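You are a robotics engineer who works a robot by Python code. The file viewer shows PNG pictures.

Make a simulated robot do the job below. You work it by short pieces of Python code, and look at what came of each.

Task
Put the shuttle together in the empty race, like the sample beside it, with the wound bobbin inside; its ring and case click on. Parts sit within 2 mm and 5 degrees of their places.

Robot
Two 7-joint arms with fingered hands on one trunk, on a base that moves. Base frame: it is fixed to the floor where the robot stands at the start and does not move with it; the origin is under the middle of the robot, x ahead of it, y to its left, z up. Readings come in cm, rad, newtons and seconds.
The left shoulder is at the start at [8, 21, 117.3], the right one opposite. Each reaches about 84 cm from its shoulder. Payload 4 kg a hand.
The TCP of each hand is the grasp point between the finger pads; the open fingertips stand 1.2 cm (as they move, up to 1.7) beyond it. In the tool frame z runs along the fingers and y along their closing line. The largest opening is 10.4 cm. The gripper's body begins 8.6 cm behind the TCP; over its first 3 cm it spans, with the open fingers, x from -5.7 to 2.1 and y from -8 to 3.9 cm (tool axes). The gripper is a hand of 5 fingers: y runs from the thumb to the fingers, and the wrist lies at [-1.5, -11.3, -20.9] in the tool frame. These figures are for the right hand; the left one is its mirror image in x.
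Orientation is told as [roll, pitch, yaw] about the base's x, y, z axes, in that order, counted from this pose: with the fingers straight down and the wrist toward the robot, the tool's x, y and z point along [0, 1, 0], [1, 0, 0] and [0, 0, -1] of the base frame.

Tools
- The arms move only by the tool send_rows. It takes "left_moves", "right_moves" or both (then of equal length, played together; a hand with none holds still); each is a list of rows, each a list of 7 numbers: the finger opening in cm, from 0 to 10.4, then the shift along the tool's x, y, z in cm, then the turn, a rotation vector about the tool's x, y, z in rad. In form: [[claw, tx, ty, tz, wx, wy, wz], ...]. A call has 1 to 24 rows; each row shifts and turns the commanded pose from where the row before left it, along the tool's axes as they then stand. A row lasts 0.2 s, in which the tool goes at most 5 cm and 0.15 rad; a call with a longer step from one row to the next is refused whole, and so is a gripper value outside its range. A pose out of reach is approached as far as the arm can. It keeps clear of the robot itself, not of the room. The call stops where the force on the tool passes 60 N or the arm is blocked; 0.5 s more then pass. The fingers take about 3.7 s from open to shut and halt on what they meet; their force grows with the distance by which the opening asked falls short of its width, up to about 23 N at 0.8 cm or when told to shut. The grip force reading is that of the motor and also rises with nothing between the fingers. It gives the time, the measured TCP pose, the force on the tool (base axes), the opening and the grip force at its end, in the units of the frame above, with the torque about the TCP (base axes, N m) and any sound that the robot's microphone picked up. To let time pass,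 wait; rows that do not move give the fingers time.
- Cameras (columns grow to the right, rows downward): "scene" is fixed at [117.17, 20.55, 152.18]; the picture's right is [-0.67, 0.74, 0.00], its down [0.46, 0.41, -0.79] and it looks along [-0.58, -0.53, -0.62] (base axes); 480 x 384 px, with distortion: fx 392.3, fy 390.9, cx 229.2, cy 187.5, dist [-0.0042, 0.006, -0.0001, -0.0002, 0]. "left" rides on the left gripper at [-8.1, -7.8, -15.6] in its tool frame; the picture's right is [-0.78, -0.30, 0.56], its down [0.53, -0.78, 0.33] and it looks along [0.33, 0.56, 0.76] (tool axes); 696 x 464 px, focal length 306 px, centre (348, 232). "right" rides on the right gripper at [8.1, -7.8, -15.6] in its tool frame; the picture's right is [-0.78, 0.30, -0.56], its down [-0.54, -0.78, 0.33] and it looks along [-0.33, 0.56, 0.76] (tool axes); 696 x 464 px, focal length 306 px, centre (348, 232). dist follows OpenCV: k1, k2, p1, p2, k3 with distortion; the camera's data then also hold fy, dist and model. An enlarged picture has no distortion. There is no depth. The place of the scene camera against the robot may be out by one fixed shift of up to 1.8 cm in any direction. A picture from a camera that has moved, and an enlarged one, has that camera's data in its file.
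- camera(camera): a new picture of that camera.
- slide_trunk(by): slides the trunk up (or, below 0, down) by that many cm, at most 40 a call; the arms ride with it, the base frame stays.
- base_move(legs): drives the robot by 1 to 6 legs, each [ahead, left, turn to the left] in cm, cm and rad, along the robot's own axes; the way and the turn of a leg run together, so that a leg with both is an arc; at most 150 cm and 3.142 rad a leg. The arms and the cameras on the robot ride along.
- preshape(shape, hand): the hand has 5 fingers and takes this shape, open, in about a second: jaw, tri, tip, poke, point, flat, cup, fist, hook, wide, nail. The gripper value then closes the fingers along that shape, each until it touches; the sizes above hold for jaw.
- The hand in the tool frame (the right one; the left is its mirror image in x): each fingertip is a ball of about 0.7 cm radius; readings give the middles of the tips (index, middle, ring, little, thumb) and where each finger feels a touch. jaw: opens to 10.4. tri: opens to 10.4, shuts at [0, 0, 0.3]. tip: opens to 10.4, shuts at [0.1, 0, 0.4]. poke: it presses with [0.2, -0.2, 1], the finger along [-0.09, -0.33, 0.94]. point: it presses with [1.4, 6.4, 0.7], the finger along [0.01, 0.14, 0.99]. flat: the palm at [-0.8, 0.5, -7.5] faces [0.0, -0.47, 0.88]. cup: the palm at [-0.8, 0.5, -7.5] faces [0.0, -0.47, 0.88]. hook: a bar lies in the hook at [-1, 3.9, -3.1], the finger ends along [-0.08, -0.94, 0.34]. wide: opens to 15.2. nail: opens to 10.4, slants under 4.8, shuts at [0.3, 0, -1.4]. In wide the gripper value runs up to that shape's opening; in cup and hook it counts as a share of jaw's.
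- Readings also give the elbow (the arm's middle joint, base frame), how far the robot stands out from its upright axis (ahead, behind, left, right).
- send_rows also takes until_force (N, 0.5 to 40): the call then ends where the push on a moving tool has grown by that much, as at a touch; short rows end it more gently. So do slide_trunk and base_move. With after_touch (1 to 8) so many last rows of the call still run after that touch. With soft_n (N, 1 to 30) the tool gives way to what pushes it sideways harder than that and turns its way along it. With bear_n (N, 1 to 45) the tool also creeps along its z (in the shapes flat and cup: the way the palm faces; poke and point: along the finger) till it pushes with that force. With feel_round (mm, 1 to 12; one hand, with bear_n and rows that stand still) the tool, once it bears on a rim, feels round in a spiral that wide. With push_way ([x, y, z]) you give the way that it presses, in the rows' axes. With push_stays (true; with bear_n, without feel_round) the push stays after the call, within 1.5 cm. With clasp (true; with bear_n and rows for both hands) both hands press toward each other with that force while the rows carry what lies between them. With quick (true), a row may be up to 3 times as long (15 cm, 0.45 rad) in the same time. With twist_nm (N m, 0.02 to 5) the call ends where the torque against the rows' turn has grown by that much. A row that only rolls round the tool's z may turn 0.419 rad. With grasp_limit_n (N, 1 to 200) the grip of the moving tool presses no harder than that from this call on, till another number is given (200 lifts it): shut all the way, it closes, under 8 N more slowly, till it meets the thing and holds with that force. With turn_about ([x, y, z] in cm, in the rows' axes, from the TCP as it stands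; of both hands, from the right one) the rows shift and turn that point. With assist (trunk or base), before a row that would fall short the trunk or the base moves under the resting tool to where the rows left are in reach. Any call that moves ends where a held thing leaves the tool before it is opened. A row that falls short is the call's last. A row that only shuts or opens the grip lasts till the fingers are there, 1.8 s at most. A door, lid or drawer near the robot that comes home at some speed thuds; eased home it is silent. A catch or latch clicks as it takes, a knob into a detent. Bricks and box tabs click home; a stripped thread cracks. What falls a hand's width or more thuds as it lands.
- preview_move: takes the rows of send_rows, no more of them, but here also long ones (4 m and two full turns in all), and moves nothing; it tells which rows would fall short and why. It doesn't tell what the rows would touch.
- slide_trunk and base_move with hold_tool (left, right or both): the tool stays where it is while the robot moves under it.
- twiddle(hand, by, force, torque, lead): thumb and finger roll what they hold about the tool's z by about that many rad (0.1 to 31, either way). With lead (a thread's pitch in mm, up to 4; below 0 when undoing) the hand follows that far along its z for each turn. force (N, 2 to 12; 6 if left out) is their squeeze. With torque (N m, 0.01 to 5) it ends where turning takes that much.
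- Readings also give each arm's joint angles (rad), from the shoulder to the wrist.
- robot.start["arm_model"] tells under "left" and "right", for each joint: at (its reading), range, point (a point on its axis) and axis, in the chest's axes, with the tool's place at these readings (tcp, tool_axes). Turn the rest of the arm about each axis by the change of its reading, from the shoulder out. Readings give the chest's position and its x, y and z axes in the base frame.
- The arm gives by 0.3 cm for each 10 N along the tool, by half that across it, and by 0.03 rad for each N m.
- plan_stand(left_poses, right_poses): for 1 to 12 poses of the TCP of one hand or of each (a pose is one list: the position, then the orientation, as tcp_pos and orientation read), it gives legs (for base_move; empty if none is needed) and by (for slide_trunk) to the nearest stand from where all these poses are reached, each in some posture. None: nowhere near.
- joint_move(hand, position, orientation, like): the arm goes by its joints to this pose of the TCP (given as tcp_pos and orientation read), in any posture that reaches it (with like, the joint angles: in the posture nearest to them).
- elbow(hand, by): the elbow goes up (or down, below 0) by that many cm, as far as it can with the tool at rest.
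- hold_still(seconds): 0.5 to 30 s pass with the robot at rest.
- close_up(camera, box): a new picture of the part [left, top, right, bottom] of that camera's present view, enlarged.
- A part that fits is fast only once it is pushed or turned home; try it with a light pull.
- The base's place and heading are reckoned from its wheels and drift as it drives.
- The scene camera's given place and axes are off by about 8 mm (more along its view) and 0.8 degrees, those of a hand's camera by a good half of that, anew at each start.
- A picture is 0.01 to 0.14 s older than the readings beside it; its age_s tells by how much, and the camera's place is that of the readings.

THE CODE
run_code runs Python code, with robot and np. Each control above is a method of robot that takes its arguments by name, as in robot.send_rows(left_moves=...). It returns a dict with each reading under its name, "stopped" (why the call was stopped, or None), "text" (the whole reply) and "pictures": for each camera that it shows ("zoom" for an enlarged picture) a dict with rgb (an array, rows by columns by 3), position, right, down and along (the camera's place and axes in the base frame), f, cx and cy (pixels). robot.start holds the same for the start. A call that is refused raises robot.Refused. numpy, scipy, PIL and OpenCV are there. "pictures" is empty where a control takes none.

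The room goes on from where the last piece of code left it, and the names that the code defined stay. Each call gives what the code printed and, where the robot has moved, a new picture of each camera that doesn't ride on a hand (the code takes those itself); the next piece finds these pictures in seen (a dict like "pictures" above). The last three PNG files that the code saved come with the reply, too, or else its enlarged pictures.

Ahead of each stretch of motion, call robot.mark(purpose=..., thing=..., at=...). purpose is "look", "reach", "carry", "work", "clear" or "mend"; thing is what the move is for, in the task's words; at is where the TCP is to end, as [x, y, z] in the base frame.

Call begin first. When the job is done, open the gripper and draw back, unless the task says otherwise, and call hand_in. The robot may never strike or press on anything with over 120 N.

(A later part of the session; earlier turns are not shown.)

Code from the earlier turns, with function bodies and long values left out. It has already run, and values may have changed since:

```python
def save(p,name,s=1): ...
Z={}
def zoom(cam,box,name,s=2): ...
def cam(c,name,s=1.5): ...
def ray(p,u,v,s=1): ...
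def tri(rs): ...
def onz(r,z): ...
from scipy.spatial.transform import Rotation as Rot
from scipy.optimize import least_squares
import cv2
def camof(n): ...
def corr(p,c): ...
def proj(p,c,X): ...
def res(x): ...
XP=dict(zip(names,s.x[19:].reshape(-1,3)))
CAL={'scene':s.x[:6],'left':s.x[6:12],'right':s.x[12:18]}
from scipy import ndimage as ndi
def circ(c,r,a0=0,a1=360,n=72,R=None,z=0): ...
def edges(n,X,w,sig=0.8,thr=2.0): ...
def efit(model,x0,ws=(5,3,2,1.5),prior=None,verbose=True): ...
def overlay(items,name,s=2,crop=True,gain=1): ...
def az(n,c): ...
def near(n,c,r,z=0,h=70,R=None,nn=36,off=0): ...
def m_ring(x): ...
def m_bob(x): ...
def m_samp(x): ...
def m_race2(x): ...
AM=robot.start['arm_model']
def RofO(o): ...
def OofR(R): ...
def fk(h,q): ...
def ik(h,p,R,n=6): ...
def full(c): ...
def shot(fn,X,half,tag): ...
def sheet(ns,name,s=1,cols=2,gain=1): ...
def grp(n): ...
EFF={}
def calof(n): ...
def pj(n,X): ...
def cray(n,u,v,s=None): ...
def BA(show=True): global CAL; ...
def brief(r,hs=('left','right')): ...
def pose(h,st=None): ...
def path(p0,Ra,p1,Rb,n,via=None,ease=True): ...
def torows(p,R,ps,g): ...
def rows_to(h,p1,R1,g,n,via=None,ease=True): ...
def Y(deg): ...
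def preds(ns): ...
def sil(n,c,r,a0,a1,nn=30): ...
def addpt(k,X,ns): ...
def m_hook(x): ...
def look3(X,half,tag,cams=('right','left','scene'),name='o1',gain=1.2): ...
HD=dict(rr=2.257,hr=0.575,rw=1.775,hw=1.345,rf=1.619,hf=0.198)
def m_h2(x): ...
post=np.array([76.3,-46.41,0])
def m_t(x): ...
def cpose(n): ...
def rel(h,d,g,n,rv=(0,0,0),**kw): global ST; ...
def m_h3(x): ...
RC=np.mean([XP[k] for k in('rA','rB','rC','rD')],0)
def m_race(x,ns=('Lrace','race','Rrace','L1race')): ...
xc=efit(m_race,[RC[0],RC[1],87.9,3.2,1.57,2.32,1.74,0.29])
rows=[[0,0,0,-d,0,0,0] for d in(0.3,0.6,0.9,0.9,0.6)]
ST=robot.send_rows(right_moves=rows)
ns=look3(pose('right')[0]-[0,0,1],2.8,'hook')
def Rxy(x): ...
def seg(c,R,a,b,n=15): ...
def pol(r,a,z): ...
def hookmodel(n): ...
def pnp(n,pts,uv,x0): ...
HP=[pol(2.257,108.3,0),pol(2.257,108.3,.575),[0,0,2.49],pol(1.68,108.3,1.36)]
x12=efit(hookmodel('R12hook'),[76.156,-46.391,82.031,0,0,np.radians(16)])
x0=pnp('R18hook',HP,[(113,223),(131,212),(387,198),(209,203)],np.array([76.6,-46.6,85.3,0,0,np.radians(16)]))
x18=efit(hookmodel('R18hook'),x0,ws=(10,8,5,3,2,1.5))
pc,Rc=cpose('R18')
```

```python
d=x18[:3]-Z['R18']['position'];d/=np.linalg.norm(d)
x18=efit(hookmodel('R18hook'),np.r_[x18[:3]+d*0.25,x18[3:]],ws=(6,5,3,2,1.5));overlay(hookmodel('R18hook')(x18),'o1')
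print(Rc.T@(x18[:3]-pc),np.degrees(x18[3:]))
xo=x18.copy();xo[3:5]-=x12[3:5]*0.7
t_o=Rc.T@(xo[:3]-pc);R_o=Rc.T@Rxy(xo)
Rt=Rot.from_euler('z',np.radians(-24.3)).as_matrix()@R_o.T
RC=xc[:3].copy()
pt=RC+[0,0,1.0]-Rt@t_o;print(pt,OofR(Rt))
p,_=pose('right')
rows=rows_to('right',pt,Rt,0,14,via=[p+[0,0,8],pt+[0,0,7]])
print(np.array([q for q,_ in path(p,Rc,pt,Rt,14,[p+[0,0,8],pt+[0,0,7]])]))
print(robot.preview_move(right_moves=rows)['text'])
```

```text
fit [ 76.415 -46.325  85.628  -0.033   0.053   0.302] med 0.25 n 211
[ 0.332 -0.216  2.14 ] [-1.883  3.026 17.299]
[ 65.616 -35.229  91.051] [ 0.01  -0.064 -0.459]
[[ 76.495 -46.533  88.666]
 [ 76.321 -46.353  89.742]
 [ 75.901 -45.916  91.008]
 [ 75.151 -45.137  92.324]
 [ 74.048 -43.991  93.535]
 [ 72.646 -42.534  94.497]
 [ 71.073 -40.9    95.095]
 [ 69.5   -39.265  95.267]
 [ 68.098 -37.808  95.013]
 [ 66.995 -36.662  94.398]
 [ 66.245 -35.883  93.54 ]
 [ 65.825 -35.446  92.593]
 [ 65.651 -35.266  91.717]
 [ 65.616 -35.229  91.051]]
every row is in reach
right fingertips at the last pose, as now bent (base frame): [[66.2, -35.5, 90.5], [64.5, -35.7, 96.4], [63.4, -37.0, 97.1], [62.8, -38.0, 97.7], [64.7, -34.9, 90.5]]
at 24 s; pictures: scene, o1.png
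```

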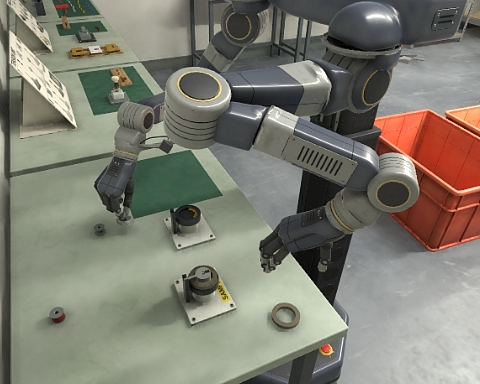

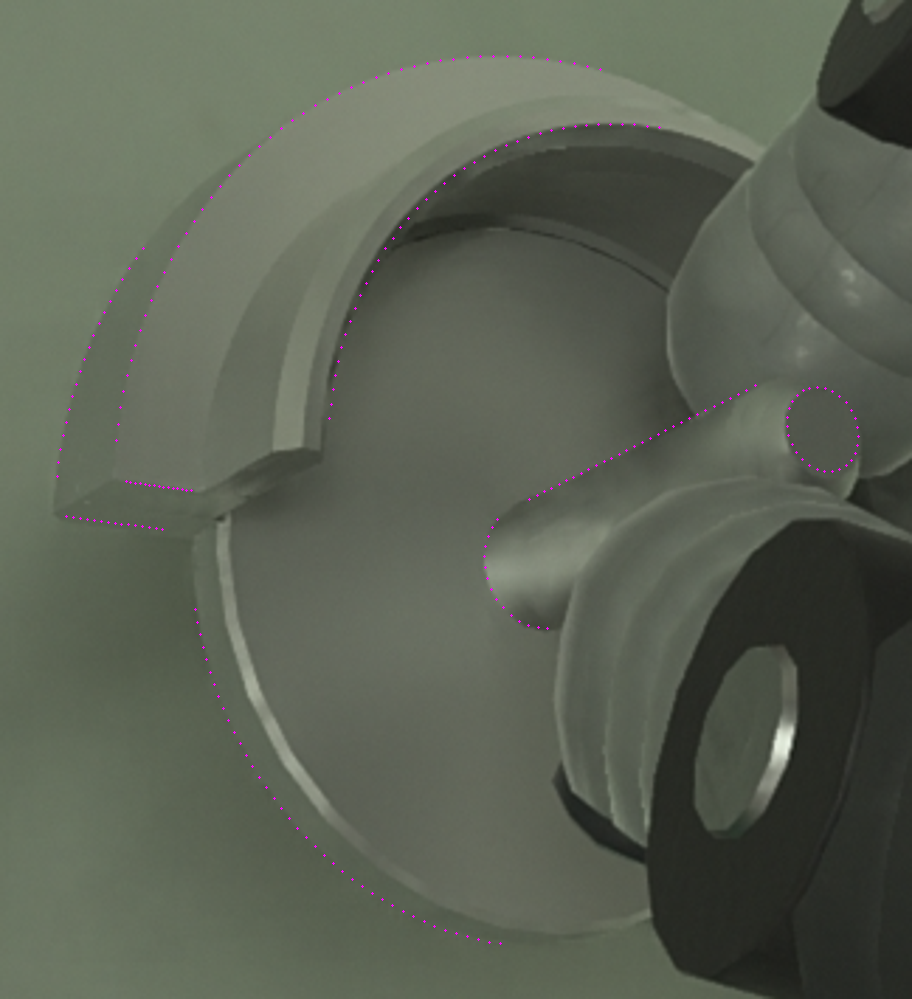

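```python
pt=pt+[0,0,0.2]
robot.mark(purpose='carry',thing='shuttle hook',at=pt.tolist())
ST=robot.send_rows(right_moves=rows_to('right',pt,Rt,0,14,via=[p+[0,0,8],pt+[0,0,7]]));brief(ST,['right'])
ns=look3(RC+[0,0,1.2],3.8,'hook');print(cpose(ns[0])[0])
```

```text
t 26.7 stopped None
right [65.56, -35.02, 91.02] [0.006, -0.062, -0.459] F [0.6, 0.5, -0.4] gap 0.46 grip 4.3 
  q [0.522, 0.269, -1.71, 2.039, -0.414, -1.747, 1.148] elbow [37.24, -52.32, 97.57] 
  tips [[0.27, 0.79, 0.41], [-0.78, -0.32, -5.67], [-2.43, -0.48, -6.48], [-3.63, -0.59, -6.84], [0.09, -0.85, 0.27]]
  > right_touch: [[0.34, 0.29, 0.28], -, -, -, [0.23, -0.16, 0.31]]
  > right joints allow a turn about the tool's z of: [0.349, -4.887]
['R21hook', None, 's23hook']
[ 65.483 -34.958  90.941]
at 27 s; pictures: scene, o1.png
```

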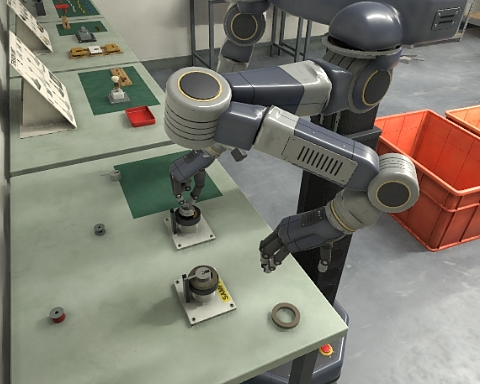

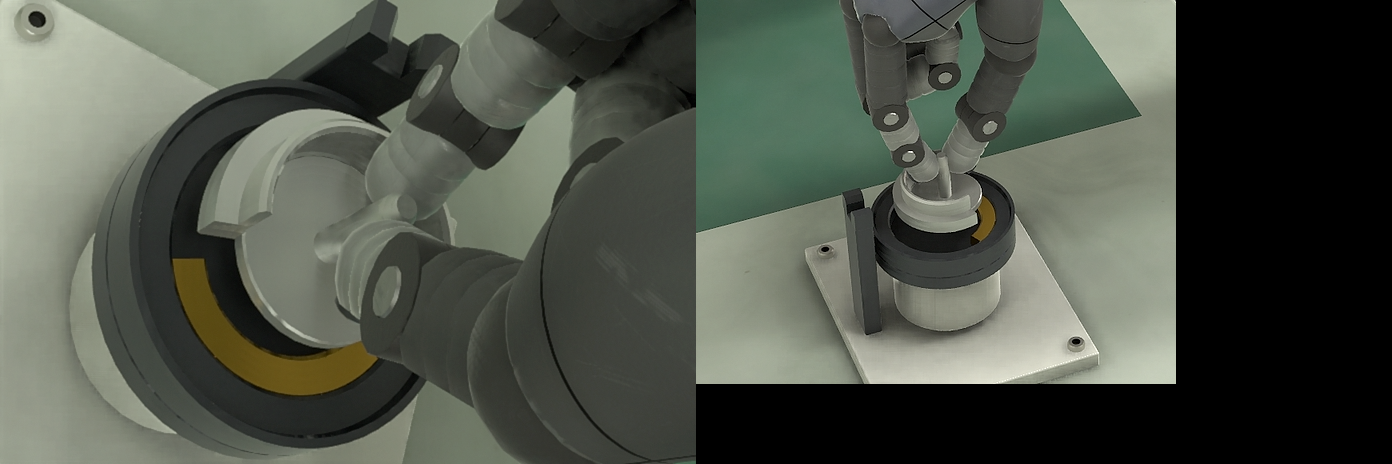

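```python
def boltpix(n,k):
    a=Z[n]['rgb'].astype(float).mean(2);uv=pj(n,XP[k])[0]
    ring=pj(n,circ(XP[k],0.16,n=24));area=cv2.contourArea(ring.astype(np.float32));rad=np.sqrt(area/np.pi)
    yy,xx=np.mgrid[:a.shape[0],:a.shape[1]];m=np.hypot(xx-uv[0],yy-uv[1])<rad*4.5
    lo=np.percentile(a[m],1);hi=np.percentile(a[m],60)
    if hi-lo<30: return None
    lab,N=ndi.label((a<lo+0.3*(hi-lo))&m);best=None
    for i in range(1,N+1):
        w=ndi.binary_fill_holes(lab==i);s=w.sum()
        if 0.5*area<s<1.8*area: best=np.array([xx[w].mean()+.5,yy[w].mean()+.5])
    return best
def locate(n,bolts=('rA','rB','rC','rD'),curves=None,ws=(8,4,2,1.5)):
    g=grp(n);c0=CAL[camof(n)].copy();B=[];EFF[g]=c0.copy()
    for k in bolts:
        m=g+k if g+k in Z else shot(g,XP[k],1,k)
        if m:
            uv=boltpix(m,k)
            if uv is not None: B.append((k,m,uv))
    def pri(x): return np.concatenate([(x-c0)/[.12,.12,.12,.002,.002,.002]]+[(proj(Z[m],x,XP[k])[0]-uv)/1.5 for k,m,uv in B])
    x=least_squares(pri,c0,loss='soft_l1').x;EFF[g]=x
    if curves:
        for w in ws:
            E=[edges(n,X,w) for X in curves]
            x=least_squares(lambda x:np.concatenate([pri(x)]+[0.4*((proj(Z[n],x,X)-e[0])*e[1]).sum(1)[e[2]] for X,e in zip(curves,E)]),x,loss='soft_l1',f_scale=.5).x;EFF[g]=x
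    print('located',g,[k for k,_,_ in B],'shift',corr(Z[n],x)[0]-corr(Z[n],c0)[0],'rot',(x-c0)[3:],'res',pri(x)[6:].round(1))
def racecurves(n,driver=True):
    L=[near(n,RC,xc[3],-xc[4],60)[1],near(n,RC,xc[3],0,60)[1]]
    if driver: L+=[circ(RC,xc[5],97,190,30,z=-xc[7]),circ(RC,xc[6],97,175,30,z=-xc[7])]
    return L
locate('R21hook',curves=racecurves('R21hook'))
h1=shot('R21',RC+[0,0,1.8],2.6,'h')
x0=pnp('R21hook',HP,[(197,232),(211,222),(407,208),(273,212)],np.array([65.7,-34.9,88.8,0,0,np.radians(-24)]));print(x0)
def hookscene(n):
    def m(x):
        c=x[:3];R=Rxy(x);rr,hr,rw,hw,rf,hf=HD.values()
        return [(n,circ(c,rr,0,104,60,R)),(n,circ(c,rf,130,200,40,R,0.1))]
    return m
mm=lambda x:hookmodel(h1)(x)+hookscene('s23hook')(x)
pp=tri([cray('R21hook',407,208),cray('s23hook',941.5-696,156.5)]);print(pp)
x0[:3]+=pp[0]-(x0[:3]+Rxy(x0)@[0,0,2.49])
x21=efit(mm,x0,ws=(8,5,3,2,1.5));overlay(mm(x21)+[(n,X) for n in (h1,'s23hook') for X in racecurves(n)],'o1')
print(x21[:3]-RC,np.degrees(x21[3:]))
```

```text
located R21 ['rA', 'rB', 'rD'] shift [-0.021 -0.109  0.099] rot [0.    0.001 0.001] res [-0.2  0.  -0.1 -0.1  0.3 -0.3]
[ 65.468 -34.509  89.114   0.002   0.012  -0.429]
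(array([ 65.61 , -34.786,  91.167]), [0.03, 0.03])
fit [ 65.569 -34.687  88.761   0.026   0.02   -0.423] med 0.25 n 312
[-0.133  0.192  0.856] [  1.465   1.146 -24.26 ]
at 27 s; pictures: o1.png
```

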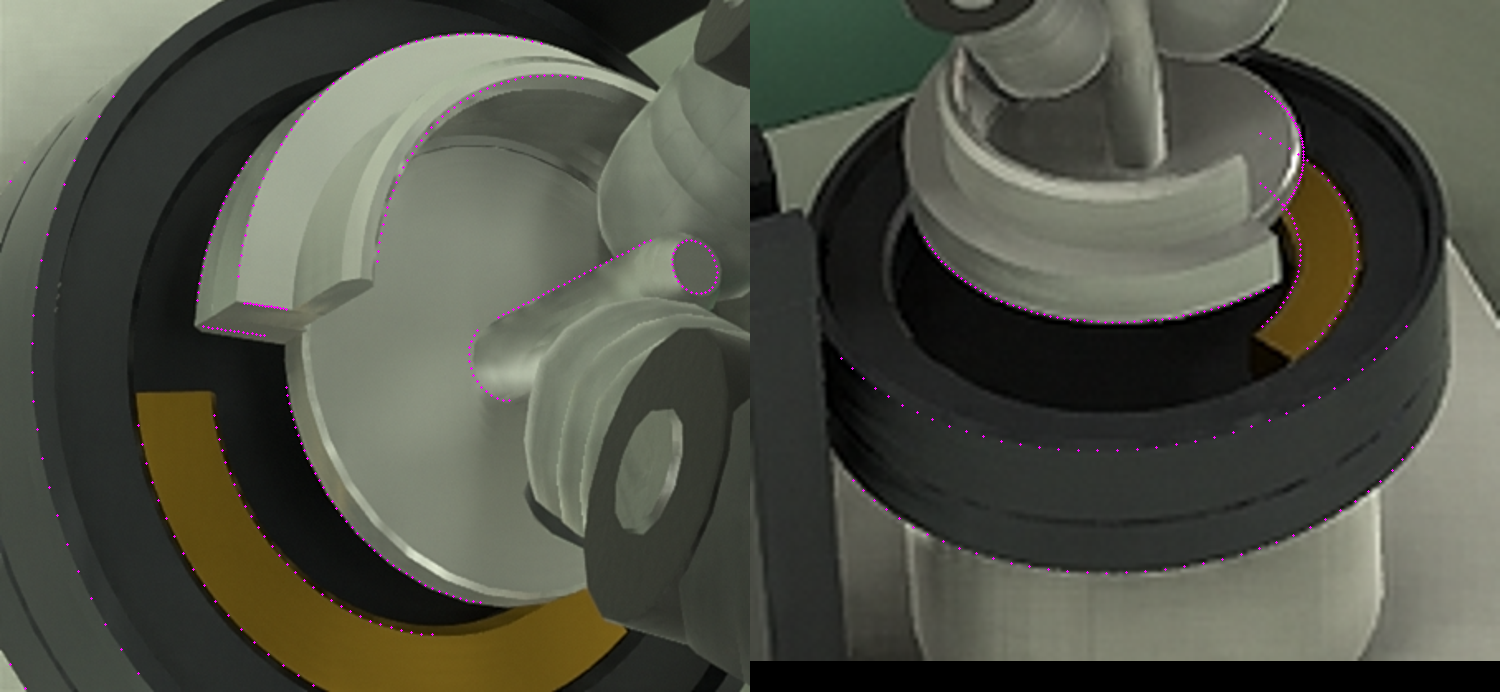

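```python
def tpose(n):
    p,R=cpose(n);sh=corr(Z[n],calof(n))[0]-corr(Z[n],CAL[camof(n)])[0];return p+sh,R
def objmove(n,c,Ro,c1,Ro1,g,k,lat_first=True):
    p,R=tpose(n);D=Ro1@Ro.T;p1=c1+D@(p-c);R1=D@R
    via=[np.r_[p1[:2],(p[2]+p1[2])/2]] if lat_first else None
    return torows(p,R,path(p,R,p1,R1,k,via,ease=False),g),p1
Rz=lambda d:Rot.from_euler('z',np.radians(d)).as_matrix()
rows,p1=objmove(h1,x21[:3],Rxy(x21),RC+[0,0,-0.08],Rz(-24.3),0,4)
robot.mark(purpose='carry',thing='shuttle hook',at=(p1-[0,0,.8]).tolist())
ST=robot.send_rows(right_moves=rows);brief(ST,['right'])
def hookcheck(x0):
    ns=look3(RC+[0,0,0.5],3.8,'hook',cams=('right','scene'),name='o2');locate(ns[0],curves=racecurves(ns[0],False));h=shot(grp(ns[0]),x0[:3]+[0,0,1],2.6,'h')
    mm=lambda x:hookmodel(h)(x)+hookscene(ns[1])(x)
    return h,mm
def carried(n0,x0,n1):
    o0,Ra=corr(Z[n0],calof(n0));o1,Rb=corr(Z[n1],calof(n1));D=Rb@Ra.T;R=D@Rxy(x0)
    z=R[:,2];ax=np.cross([0,0,1],z);T_=Rot.from_rotvec(ax).as_matrix();Q=T_.T@R
    return np.r_[o1+D@(x0[:3]-o0),ax[:2],np.arctan2(Q[1,0],Q[0,0])]
h2,mm=hookcheck(np.r_[RC,0,0,0]);x0=carried(h1,x21,h2);print(x0[:3]-RC)
x24=efit(mm,x0,ws=(5,3,2,1.5));overlay(mm(x24),'o1');print(x24[:3]-RC,np.degrees(x24[3:]))
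```

```text
t 27.8 stopped None
right [65.61, -35.4, 90.3] [-0.01, -0.092, -0.459] F [0.0, 0.5, -0.7] gap 0.46 grip 4.5 
  q [0.583, 0.29, -1.812, 2.018, -0.436, -1.728, 1.194] elbow [37.32, -53.18, 97.65] 
  tips [[0.27, 0.79, 0.41], [-0.78, -0.32, -5.67], [-2.43, -0.48, -6.48], [-3.63, -0.59, -6.84], [0.09, -0.85, 0.27]]
  > right_touch: [[0.28, 0.33, 0.31], -, -, -, [0.26, -0.26, 0.36]]
  > right joints allow a turn about the tool's z of: [0.524, -4.887]
['R24hook', 's25hook']
located R24 ['rA', 'rB', 'rD'] shift [-0.147 -0.086  0.124] rot [0.    0.    0.001] res [-0.3  0.1 -0.2 -0.2  0.2 -0.5]
[-0.049 -0.166  0.016]
fit [ 65.622 -35.032  87.977  -0.012   0.012  -0.427] med 0.25 n 321
[-0.08  -0.153  0.072] [ -0.715   0.683 -24.46 ]
at 28 s; pictures: scene, o2.png, o1.png
```

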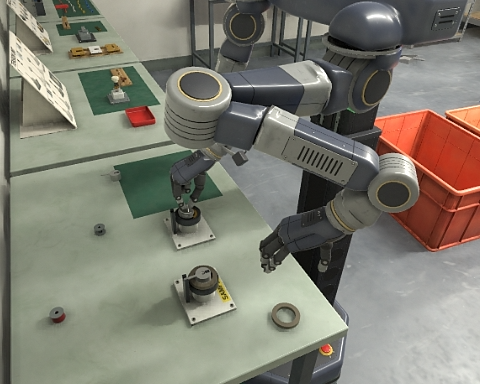

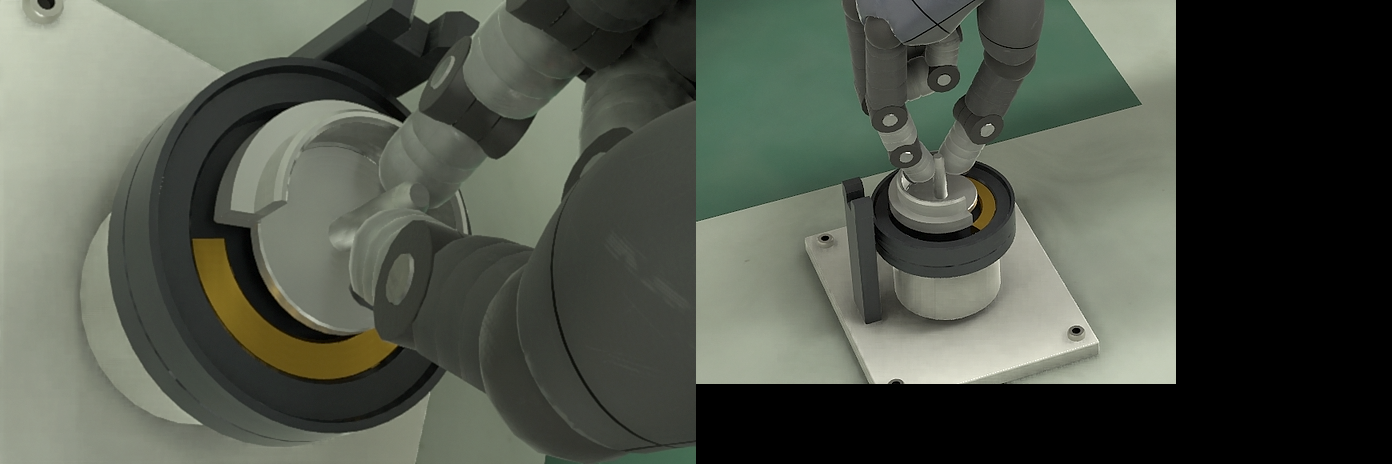

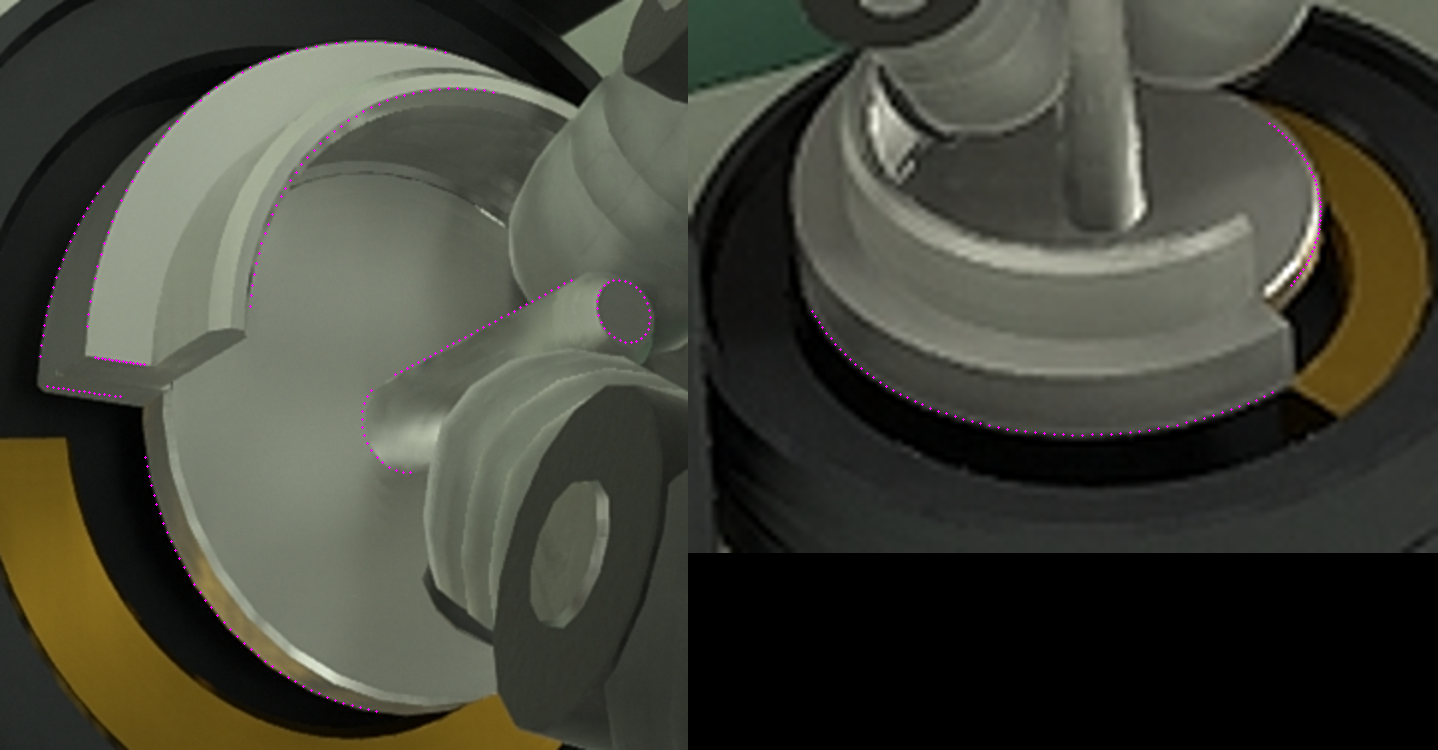

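```python
def wmove(h,d,g,n,**kw):
    R=pose(h)[1];rel(h,R.T@np.array(d,float),g,n,**kw)
wmove('right',[0.07,0.13,-0.28],0,2)
h3,mm=hookcheck(np.r_[RC,0,0,0]);x0=carried(h2,x24,h3);print(x0[:3]-RC)
x26=efit(mm,x0,ws=(5,3,2,1.5));overlay(mm(x26),'o1');print(x26[:3]-RC,np.degrees(x26[3:]))
```

```text
t 28.4 stopped None
right [65.72, -35.1, 90.0] [-0.009, -0.093, -0.458] F [0.0, 0.1, -0.2] gap 0.46 grip 4.1 
  q [0.576, 0.286, -1.805, 2.005, -0.442, -1.719, 1.197] elbow [36.88, -52.82, 97.46] 
  tips [[0.27, 0.79, 0.41], [-0.78, -0.32, -5.67], [-2.43, -0.48, -6.48], [-3.63, -0.59, -6.84], [0.09, -0.85, 0.27]]
  > right_touch: [[0.27, 0.29, 0.29], -, -, -, [0.26, -0.23, 0.26]]
  > right joints allow a turn about the tool's z of: [0.524, -4.887]
['R26hook', 's27hook']
located R26 ['rA', 'rB', 'rD'] shift [-0.027 -0.008  0.057] rot [ 0. -0.  0.] res [-0.3  0.3 -0.2 -0.1  0.1 -0.2]
[ 0.058  0.003 -0.202]
fit [ 65.761 -34.874  87.702  -0.012   0.009  -0.427] med 0.25 n 323
[ 0.059  0.005 -0.202] [ -0.672   0.533 -24.491]
at 28 s; pictures: scene, o2.png, o1.png
```

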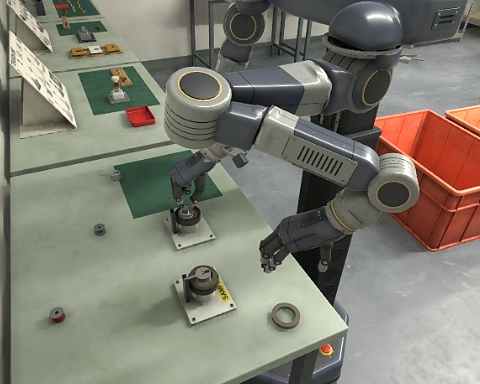

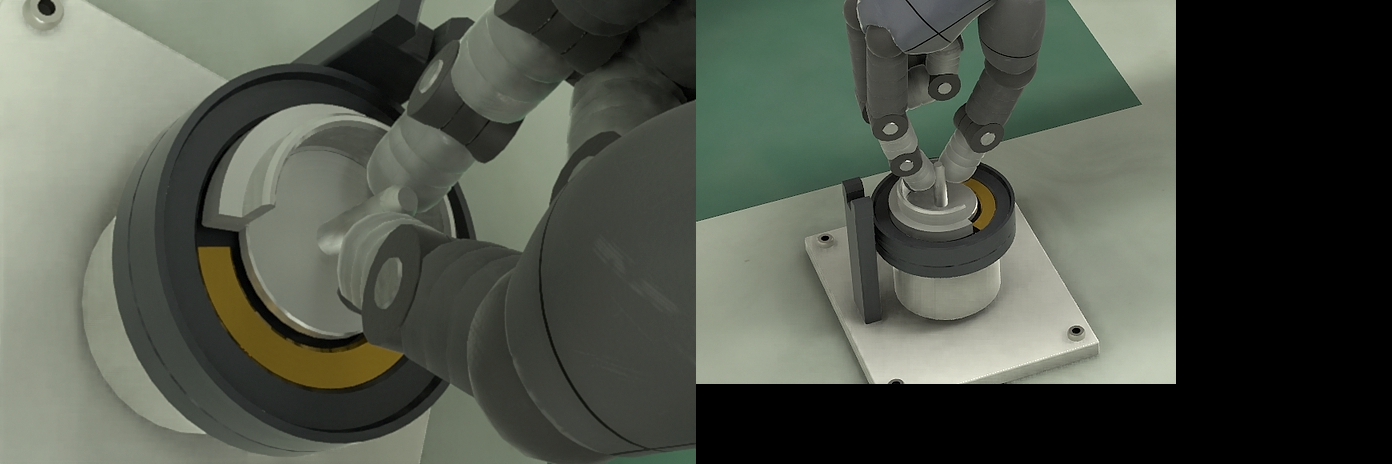

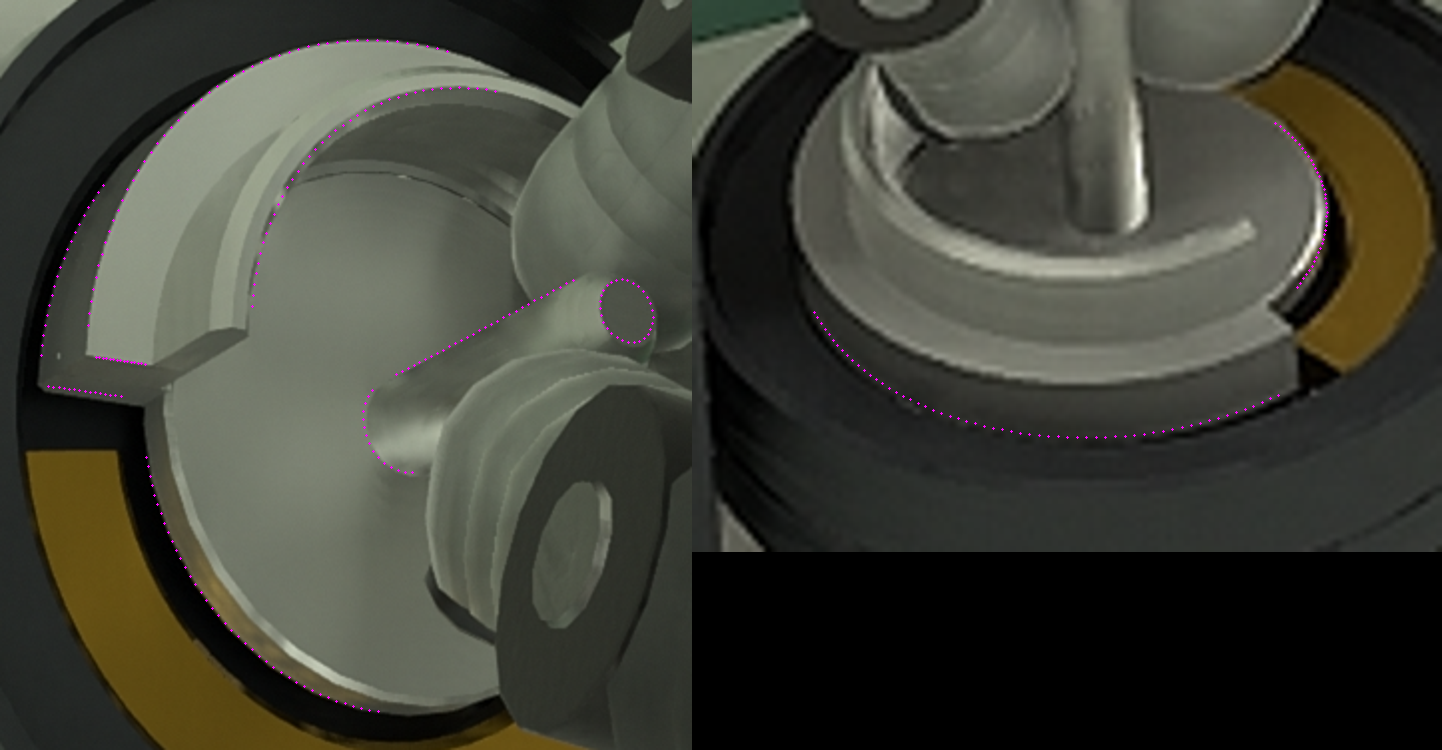

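```python
wmove('right',[-0.05,0,-0.72],0,4,until_force=2.5)
h4,mm=hookcheck(np.r_[RC-[0,0,.7],0,0,0]);x0=carried(h3,x26,h4);print(x0[:3]-RC)
mm=lambda x:[c for i,c in enumerate(hookmodel(h4)(x)) if i not in(1,2,5)]
x28=efit(mm,x0,ws=(5,3,2,1.5),prior=lambda x:(x[:3]-x0[:3])*20);overlay(mm(x28),'o1');print(x28[:3]-RC,np.degrees(x28[3:]))
```

```text
t 30.1 stopped stopped in row 4 (right hand): the force on the tool changed by as much as was asked; the commanded pose now lies on the row's line, as far along as the tool got
right [65.63, -35.24, 89.39] [-0.012, -0.092, -0.457] F [0.8, -0.1, 0.5] gap 0.24 grip 5.5 
  q [0.6, 0.295, -1.841, 1.993, -0.436, -1.707, 1.22] elbow [36.88, -53.14, 97.66] 
  tips [[0.08, 0.78, 0.4], [-0.78, -0.32, -5.67], [-2.48, -0.46, -6.5], [-3.68, -0.62, -7.0], [0.03, -0.82, 0.3]]
  > right_touch: [[0.32, 0.32, 0.24], -, -, -, [0.18, -0.16, 0.44]]
  > right joints allow a turn about the tool's z of: [0.524, -1.571]
  > stopped in row 4 (right hand): the force on the tool changed by as much as was asked; the commanded pose now lies on the row's line, as far along as the tool got
['R28hook', 's29hook']
located R28 ['rA', 'rB', 'rD'] shift [-0.097 -0.196 -0.002] rot [-0.     0.001  0.003] res [-0.  -0.1 -0.4 -0.1  0.4 -0.1]
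[ 0.004  0.02  -0.751]
fit [ 65.685 -34.786  87.248  -0.014  -0.005  -0.434] med 0.25 n 173
[-0.017  0.093 -0.656] [ -0.828  -0.31  -24.89 ]
at 30 s; pictures: scene, o2.png, o1.png
```

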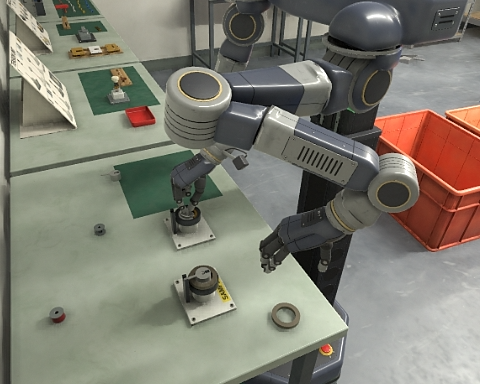

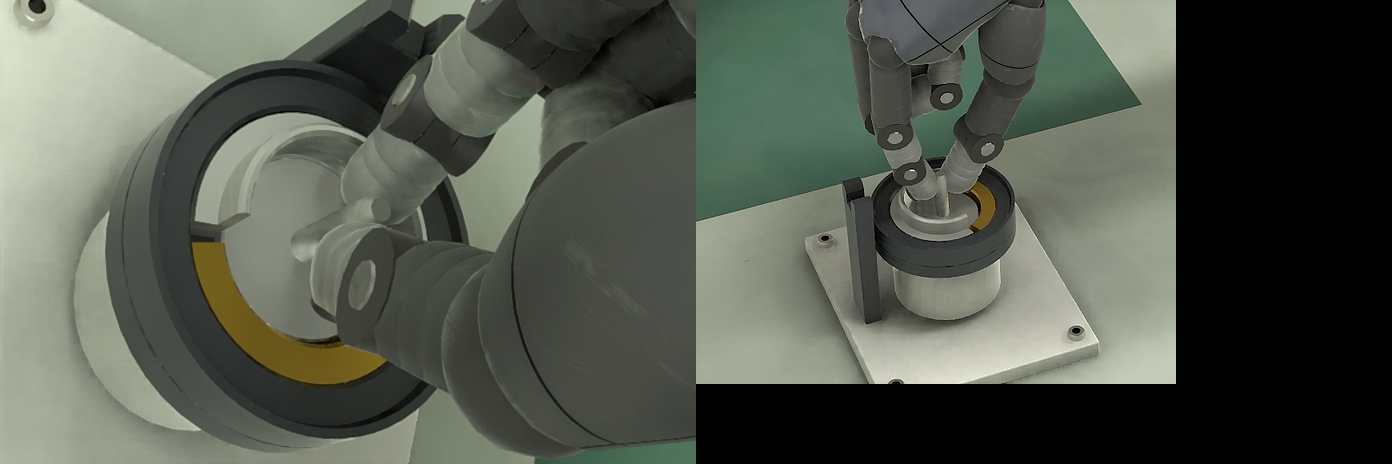

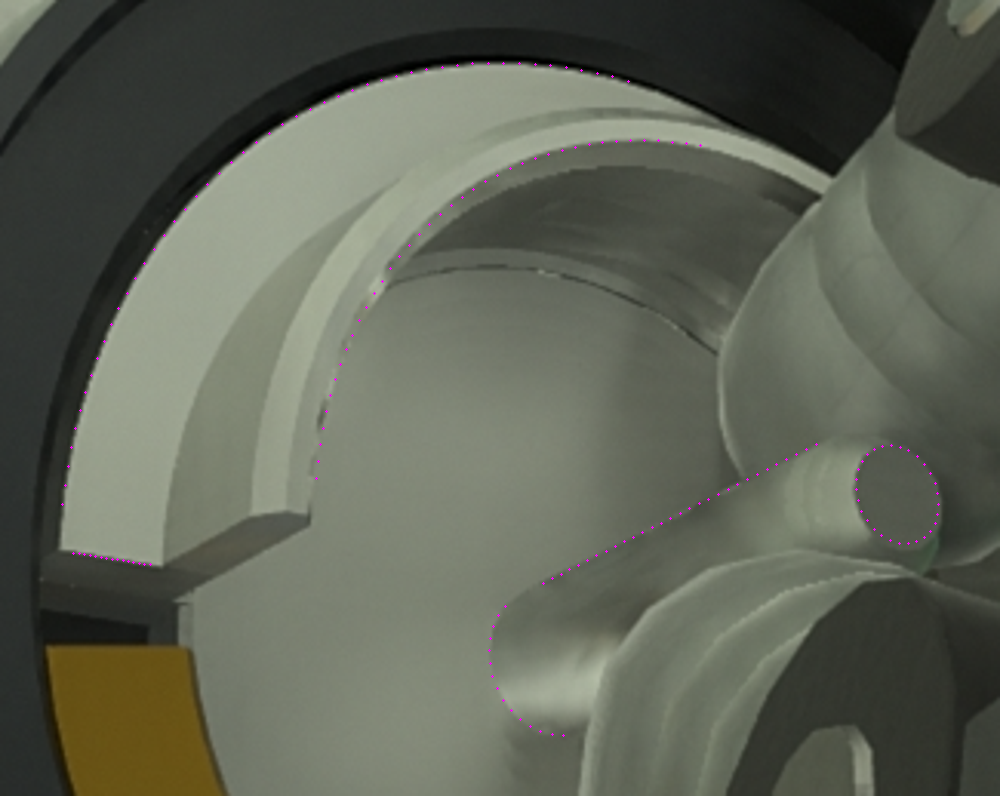

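```python
p,R=pose('right')
robot.mark(purpose='clear',thing='shuttle hook',at=(p+[0,0,5]).tolist())
up=R.T@np.array([0,0,1.])
rows=[[1.3,0,0,0,0,0,0]]+[[1.3,*map(float,up*d),0,0,0] for d in(0.4,0.9,1.4,1.4,0.9)]
ST=robot.send_rows(right_moves=rows);brief(ST,['right'])
ns=look3(RC+[0,0,0],3.8,'hook',cams=('right','scene'),name='o2');locate(ns[0],curves=racecurves(ns[0],True))
def seated(n,s):
    def m(x):
        c=x[:3];R=Rxy(x)
        return [cc for i,cc in enumerate(hookmodel(n)(x)) if i not in(1,2,5)]+[(s,circ(c,2.257,-20,100,50,R,.575)),(s,circ(c,.175,0,360,20,R,2.49))]
    return m
mm=seated(*ns);x30=efit(mm,np.r_[RC-[0,0,.85],0,0,np.radians(-24.5)],ws=(5,3,2,1.5));overlay(mm(x30),'o1');print(x30[:3]-RC,np.degrees(x30[3:]))
```

```text
t 32.4 stopped None
right [65.6, -35.2, 94.25] [-0.012, -0.09, -0.457] F [-0.2, -0.3, 0.3] gap 1.28 grip 0.1 
  q [0.29, 0.291, -1.485, 2.091, -0.429, -1.855, 1.093] elbow [39.07, -51.41, 97.87] 
  tips [[-0.01, 1.29, 0.4], [-0.85, -0.3, -4.67], [-2.46, -0.73, -5.64], [-3.67, -0.66, -6.29], [0.0, -1.52, 0.33]]
  > right joints allow a turn about the tool's z of: [0.175, -4.887]
['R30hook', 's31hook']
located R30 ['rA', 'rB', 'rD'] shift [-0.019 -0.005  0.046] rot [-0.     0.     0.001] res [-0.6 -0.   0.1  0.3  0.2 -0.8]
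fit [ 65.696 -34.846  87.103  -0.017  -0.004  -0.432] med 0.24 n 233
[-0.006  0.033 -0.801] [ -0.976  -0.215 -24.738]
at 32 s; pictures: scene, o2.png, o1.png
```

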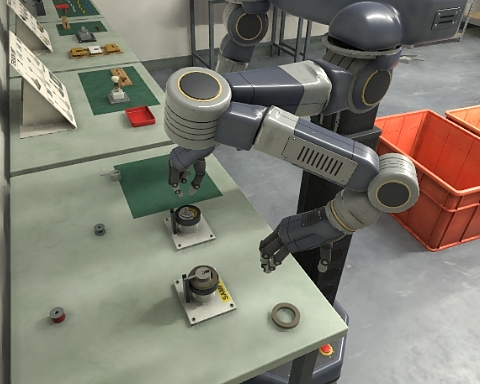

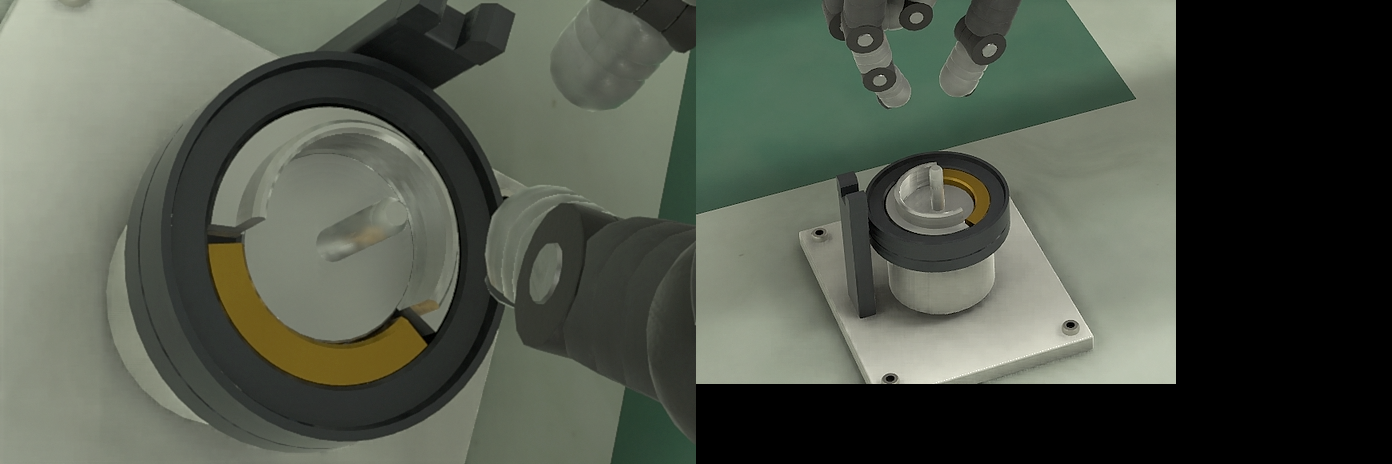

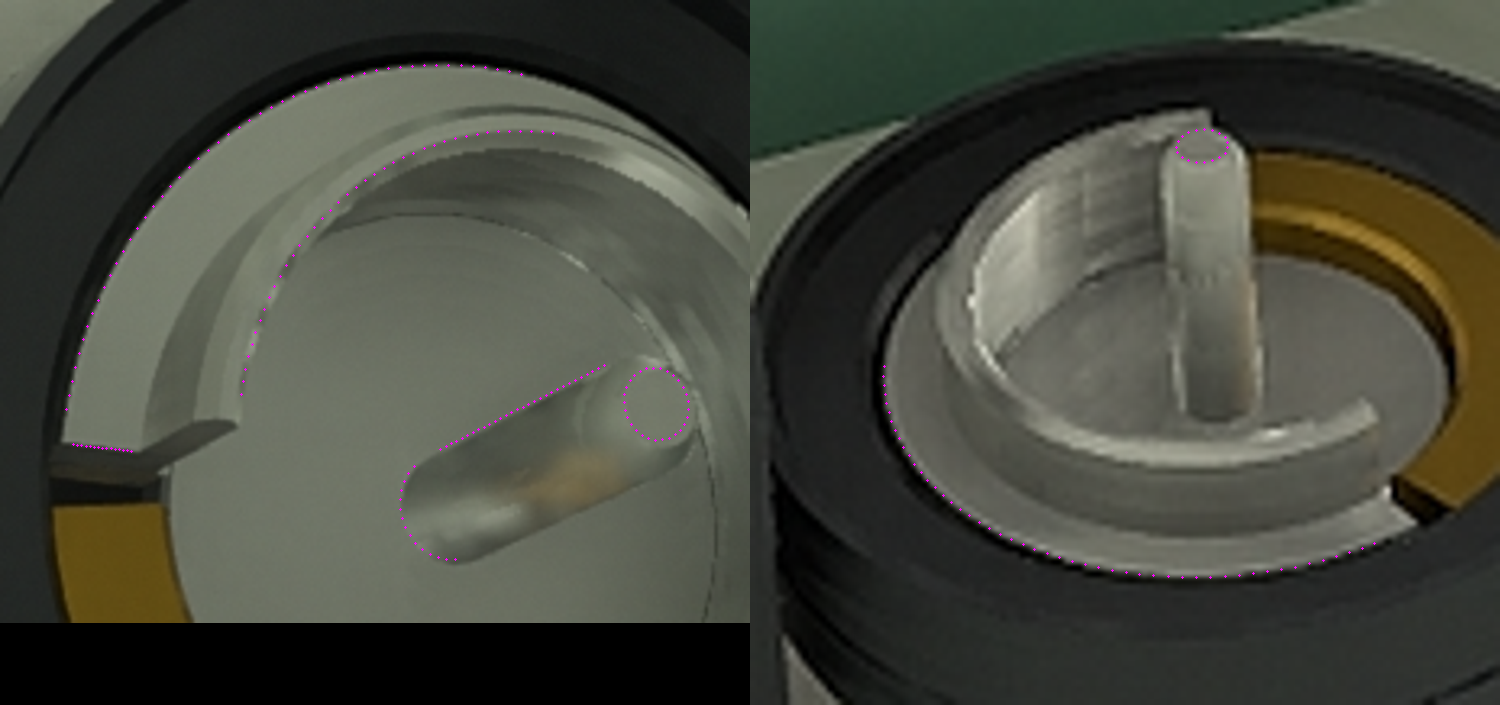

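```python
SCn=np.r_[np.mean([XP[k] for k in('sA','sB','sC','sD')],0)[:2],RC[2]];print(SCn,XP['spost']-SCn)
for n,u,v,c in [('sample',523,256,SCn),('L1samp',95,793-464,SCn),('s31hook',961-696,209,RC)]:
    d=onz(cray(n,u,v),RC[2]+0.55)-c;print(n,np.hypot(*d[:2]),np.degrees(np.arctan2(d[1],d[0]))-108.3)
def m_ring(x):
    c=x[:3];o=[]
    for n in('Lring','ring','L3ring'):
        o+=[(n,circ(c,x[3])),(n,circ(c,x[4])),near(n,c,x[3],-x[5],50),near(n,c,x[4],-x[5],50,off=180)]
    return o
xr=efit(m_ring,[*XP['ring'][:2],83.05,2.89,1.95,0.82],ws=(8,5,3,2));overlay(m_ring(xr),'o1')
p,R=pose('left')
ps=path(p,R,[70.5,-1.3,83.3],Y(-50),6)+path([70.5,-1.3,83.3],Y(-50),[65.7,-34.9,92],Y(-92),14,via=[[68,-3,100],[65.7,-34.9,100]])
print(robot.preview_move(left_moves=torows(p,R,ps,7.5),right_moves=rows_to('right',[64.6,-68,92],Y(40),4.6,10)+[[4.6,0,0,0,0,0,0]]*10)['text'])
```

```text
[ 78.009 -17.397  87.904] [-0.003 -0.023  1.647]
sample 1.7928599287136475 -24.691256326287615
L1samp 1.808880404687957 -240.76145607145497
s31hook 1.9097382238598106 -26.628677968855982
fit [70.582 -1.275 82.895  2.904  1.967  0.815] med 0.24 n 638
left hand would fall short: row 14 (row 14: the arm would meet the robot's body; short by 2.1 cm and 0.035 rad; another posture of the arm reaches the last pose; with assist the robot looks for a place from which the rows are in reach)
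left fingertips at the last pose, as now bent (base frame): [[64.9, -39.4, 91.6], [66.6, -39.5, 91.6], [68.2, -39.7, 92.0], [69.7, -39.8, 93.4], [65.8, -30.2, 91.7]]
right fingertips at the last pose, as now bent (base frame): [[65.6, -67.2, 91.5], [64.8, -68.8, 96.5], [65.6, -70.4, 97.4], [66.3, -71.2, 98.1], [63.4, -69.0, 91.5]]
at 32 s; pictures: scene, o1.png
```

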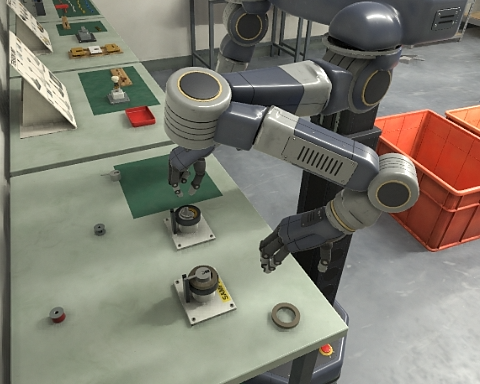

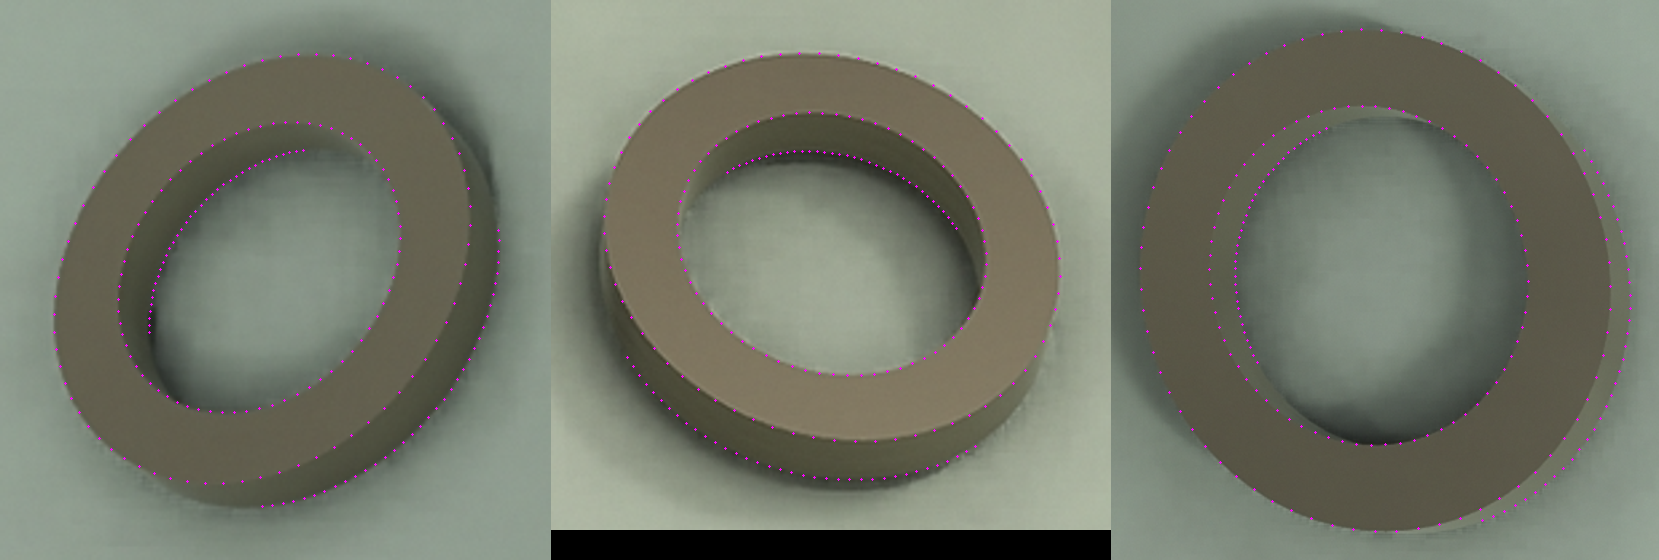

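```python
robot.mark(purpose='reach',thing='bobbin case',at=[64.6,-68,89])
p,R=pose('right')
rows=rows_to('right',[64.58,-67.99,89],Y(38),4.8,14,via=[[66,-48,99],[64.6,-68,95]])
pv=robot.preview_move(right_moves=rows);print(pv['text'])
if pv['text'].startswith('every'):
    ST=robot.preshape(shape='tri',hand='right')
    ST=robot.send_rows(right_moves=rows);brief(ST)
Rb=np.array(ST['chest axes']).T;cb=np.array(ST['chest position']);q0=np.array(ST['left_joint angles'])
print(Rb@fk('left',q0)[0]+cb)
def ik2(h,p,R,qs):
    m=AM[h];lo,hi=np.array(m['range']).T;p=Rb.T@(np.array(p)-cb);R=Rb.T@R
    def f(q):
        a,b,_=fk(h,q);return np.r_[a-p,30*Rot.from_matrix(b@R.T).as_rotvec(),0.05*(q-qs)]
    s=least_squares(f,np.clip(qs,lo+.11,hi-.11),bounds=(lo+.1,hi-.1),max_nfev=80);return s.x,np.linalg.norm(s.fun[:6])
rng=np.random.default_rng(1)
for yaw in(-60,-90):
  for k in range(12):
    lo,hi=np.array(AM['left']['range']).T
    q,e=ik2('left',[70.5,-1.3,93],Y(yaw),rng.uniform(lo,hi)*0.8)
    if e<0.1:
        tr=np.array([Rb@fk('left',q0+(q-q0)*t)[0]+cb for t in np.linspace(0,1,15)])
        print(yaw,q.round(2),'elbow',(Rb@fk('left',q)[2][3]+cb).round(),'dev',np.linalg.norm(tr-tr[0],axis=1).max().round(),'minz',tr[:,2].min().round())
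```

```text
every row is in reach
right fingertips at the last pose, as now bent (base frame): [[65.6, -67.2, 88.4], [64.8, -68.8, 93.5], [65.6, -70.4, 94.4], [66.2, -71.3, 95.1], [63.4, -68.9, 88.5]]
t 36.9 stopped None
left [70.01, -1.36, 97.92] [-0.004, 0.001, -1.049] F [0.2, 0.4, 0.7] gap 7.53 grip 0.1 
  q [0.112, 1.555, 1.93, 2.236, -1.255, -1.943, -3.018] elbow [78.7, -16.79, 126.35] 
  tips [[-0.59, 4.61, 0.4], [1.14, 4.64, 0.39], [2.71, 4.74, -0.02], [4.2, 4.75, -1.33], [0.05, -4.65, 0.22]]
right [64.43, -68.07, 88.9] [-0.003, -0.005, 0.662] F [-0.2, 0.1, -0.5] gap 4.7 grip 0.1 
  q [1.351, 1.016, -1.562, 1.452, 1.585, -1.166, -1.094] elbow [26.87, -69.13, 110.57] 
  tips [[0.89, 3.05, 0.39], [-0.87, 3.12, 0.45], [-2.52, -0.7, -5.52], [-3.64, -0.74, -6.25], [0.09, -3.26, 0.3]]
  > right joints allow a turn about the tool's z of: [2.618, -2.269]
[69.943 -1.035 98.093]
-60 [-0.5  -0.57  1.36  2.16  1.2  -1.67 -1.06] elbow [ 39.   6. 101.] dev 16.0 minz 93.0
-60 [-0.6  -0.83  1.29  2.16  1.34 -1.41 -0.98] elbow [ 37.  12. 106.] dev 18.0 minz 93.0
-60 [-0.48 -0.52  1.37  2.16 -1.97  1.72  2.06] elbow [ 40.   5. 100.] dev 42.0 minz 93.0
-60 [-0.67 -1.    1.24  2.16 -1.71  1.23  2.2 ] elbow [ 37.  16. 111.] dev 41.0 minz 93.0
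-60 [-0.69 -1.04  1.22  2.16  1.45 -1.19 -0.94] elbow [ 37.  17. 112.] dev 20.0 minz 93.0
-60 [-0.38 -0.31  1.39  2.16  1.03 -1.91 -1.18] elbow [43. -0. 98.] dev 13.0 minz 93.0
-60 [-0.46 -0.46  1.38  2.16  1.14 -1.77 -1.1 ] elbow [ 40.   3. 100.] dev 15.0 minz 93.0
-60 [ 0.49  1.9   2.47  2.16  1.74  1.3  -0.06] elbow [ 79.  -5. 137.] dev 30.0 minz 91.0
-90 [ 0.04  1.41  1.99  1.99  1.82  1.91 -0.13] elbow [ 78. -18. 122.] dev 34.0 minz 92.0
-90 [-0.92 -0.58  1.64  1.99  1.32 -1.91 -1.38] elbow [ 45.  10. 101.] dev 12.0 minz 90.0
-90 [-0.96 -1.05  1.36  1.99 -1.5   1.44  1.81] elbow [ 44.  20. 112.] dev 39.0 minz 93.0
-90 [ 0.18  1.66  2.17  1.99  1.62  1.62 -0.18] elbow [ 79. -14. 130.] dev 32.0 minz 92.0
-90 [-0.96 -1.05  1.36  1.99 -1.5   1.44  1.81] elbow [ 44.  20. 112.] dev 39.0 minz 93.0
-90 [ 1.77  1.84 -2.35  1.99  2.53 -0.65 -1.83] elbow [ 55.  22. 136.] dev 71.0 minz 93.0
at 37 s; pictures: scene
```

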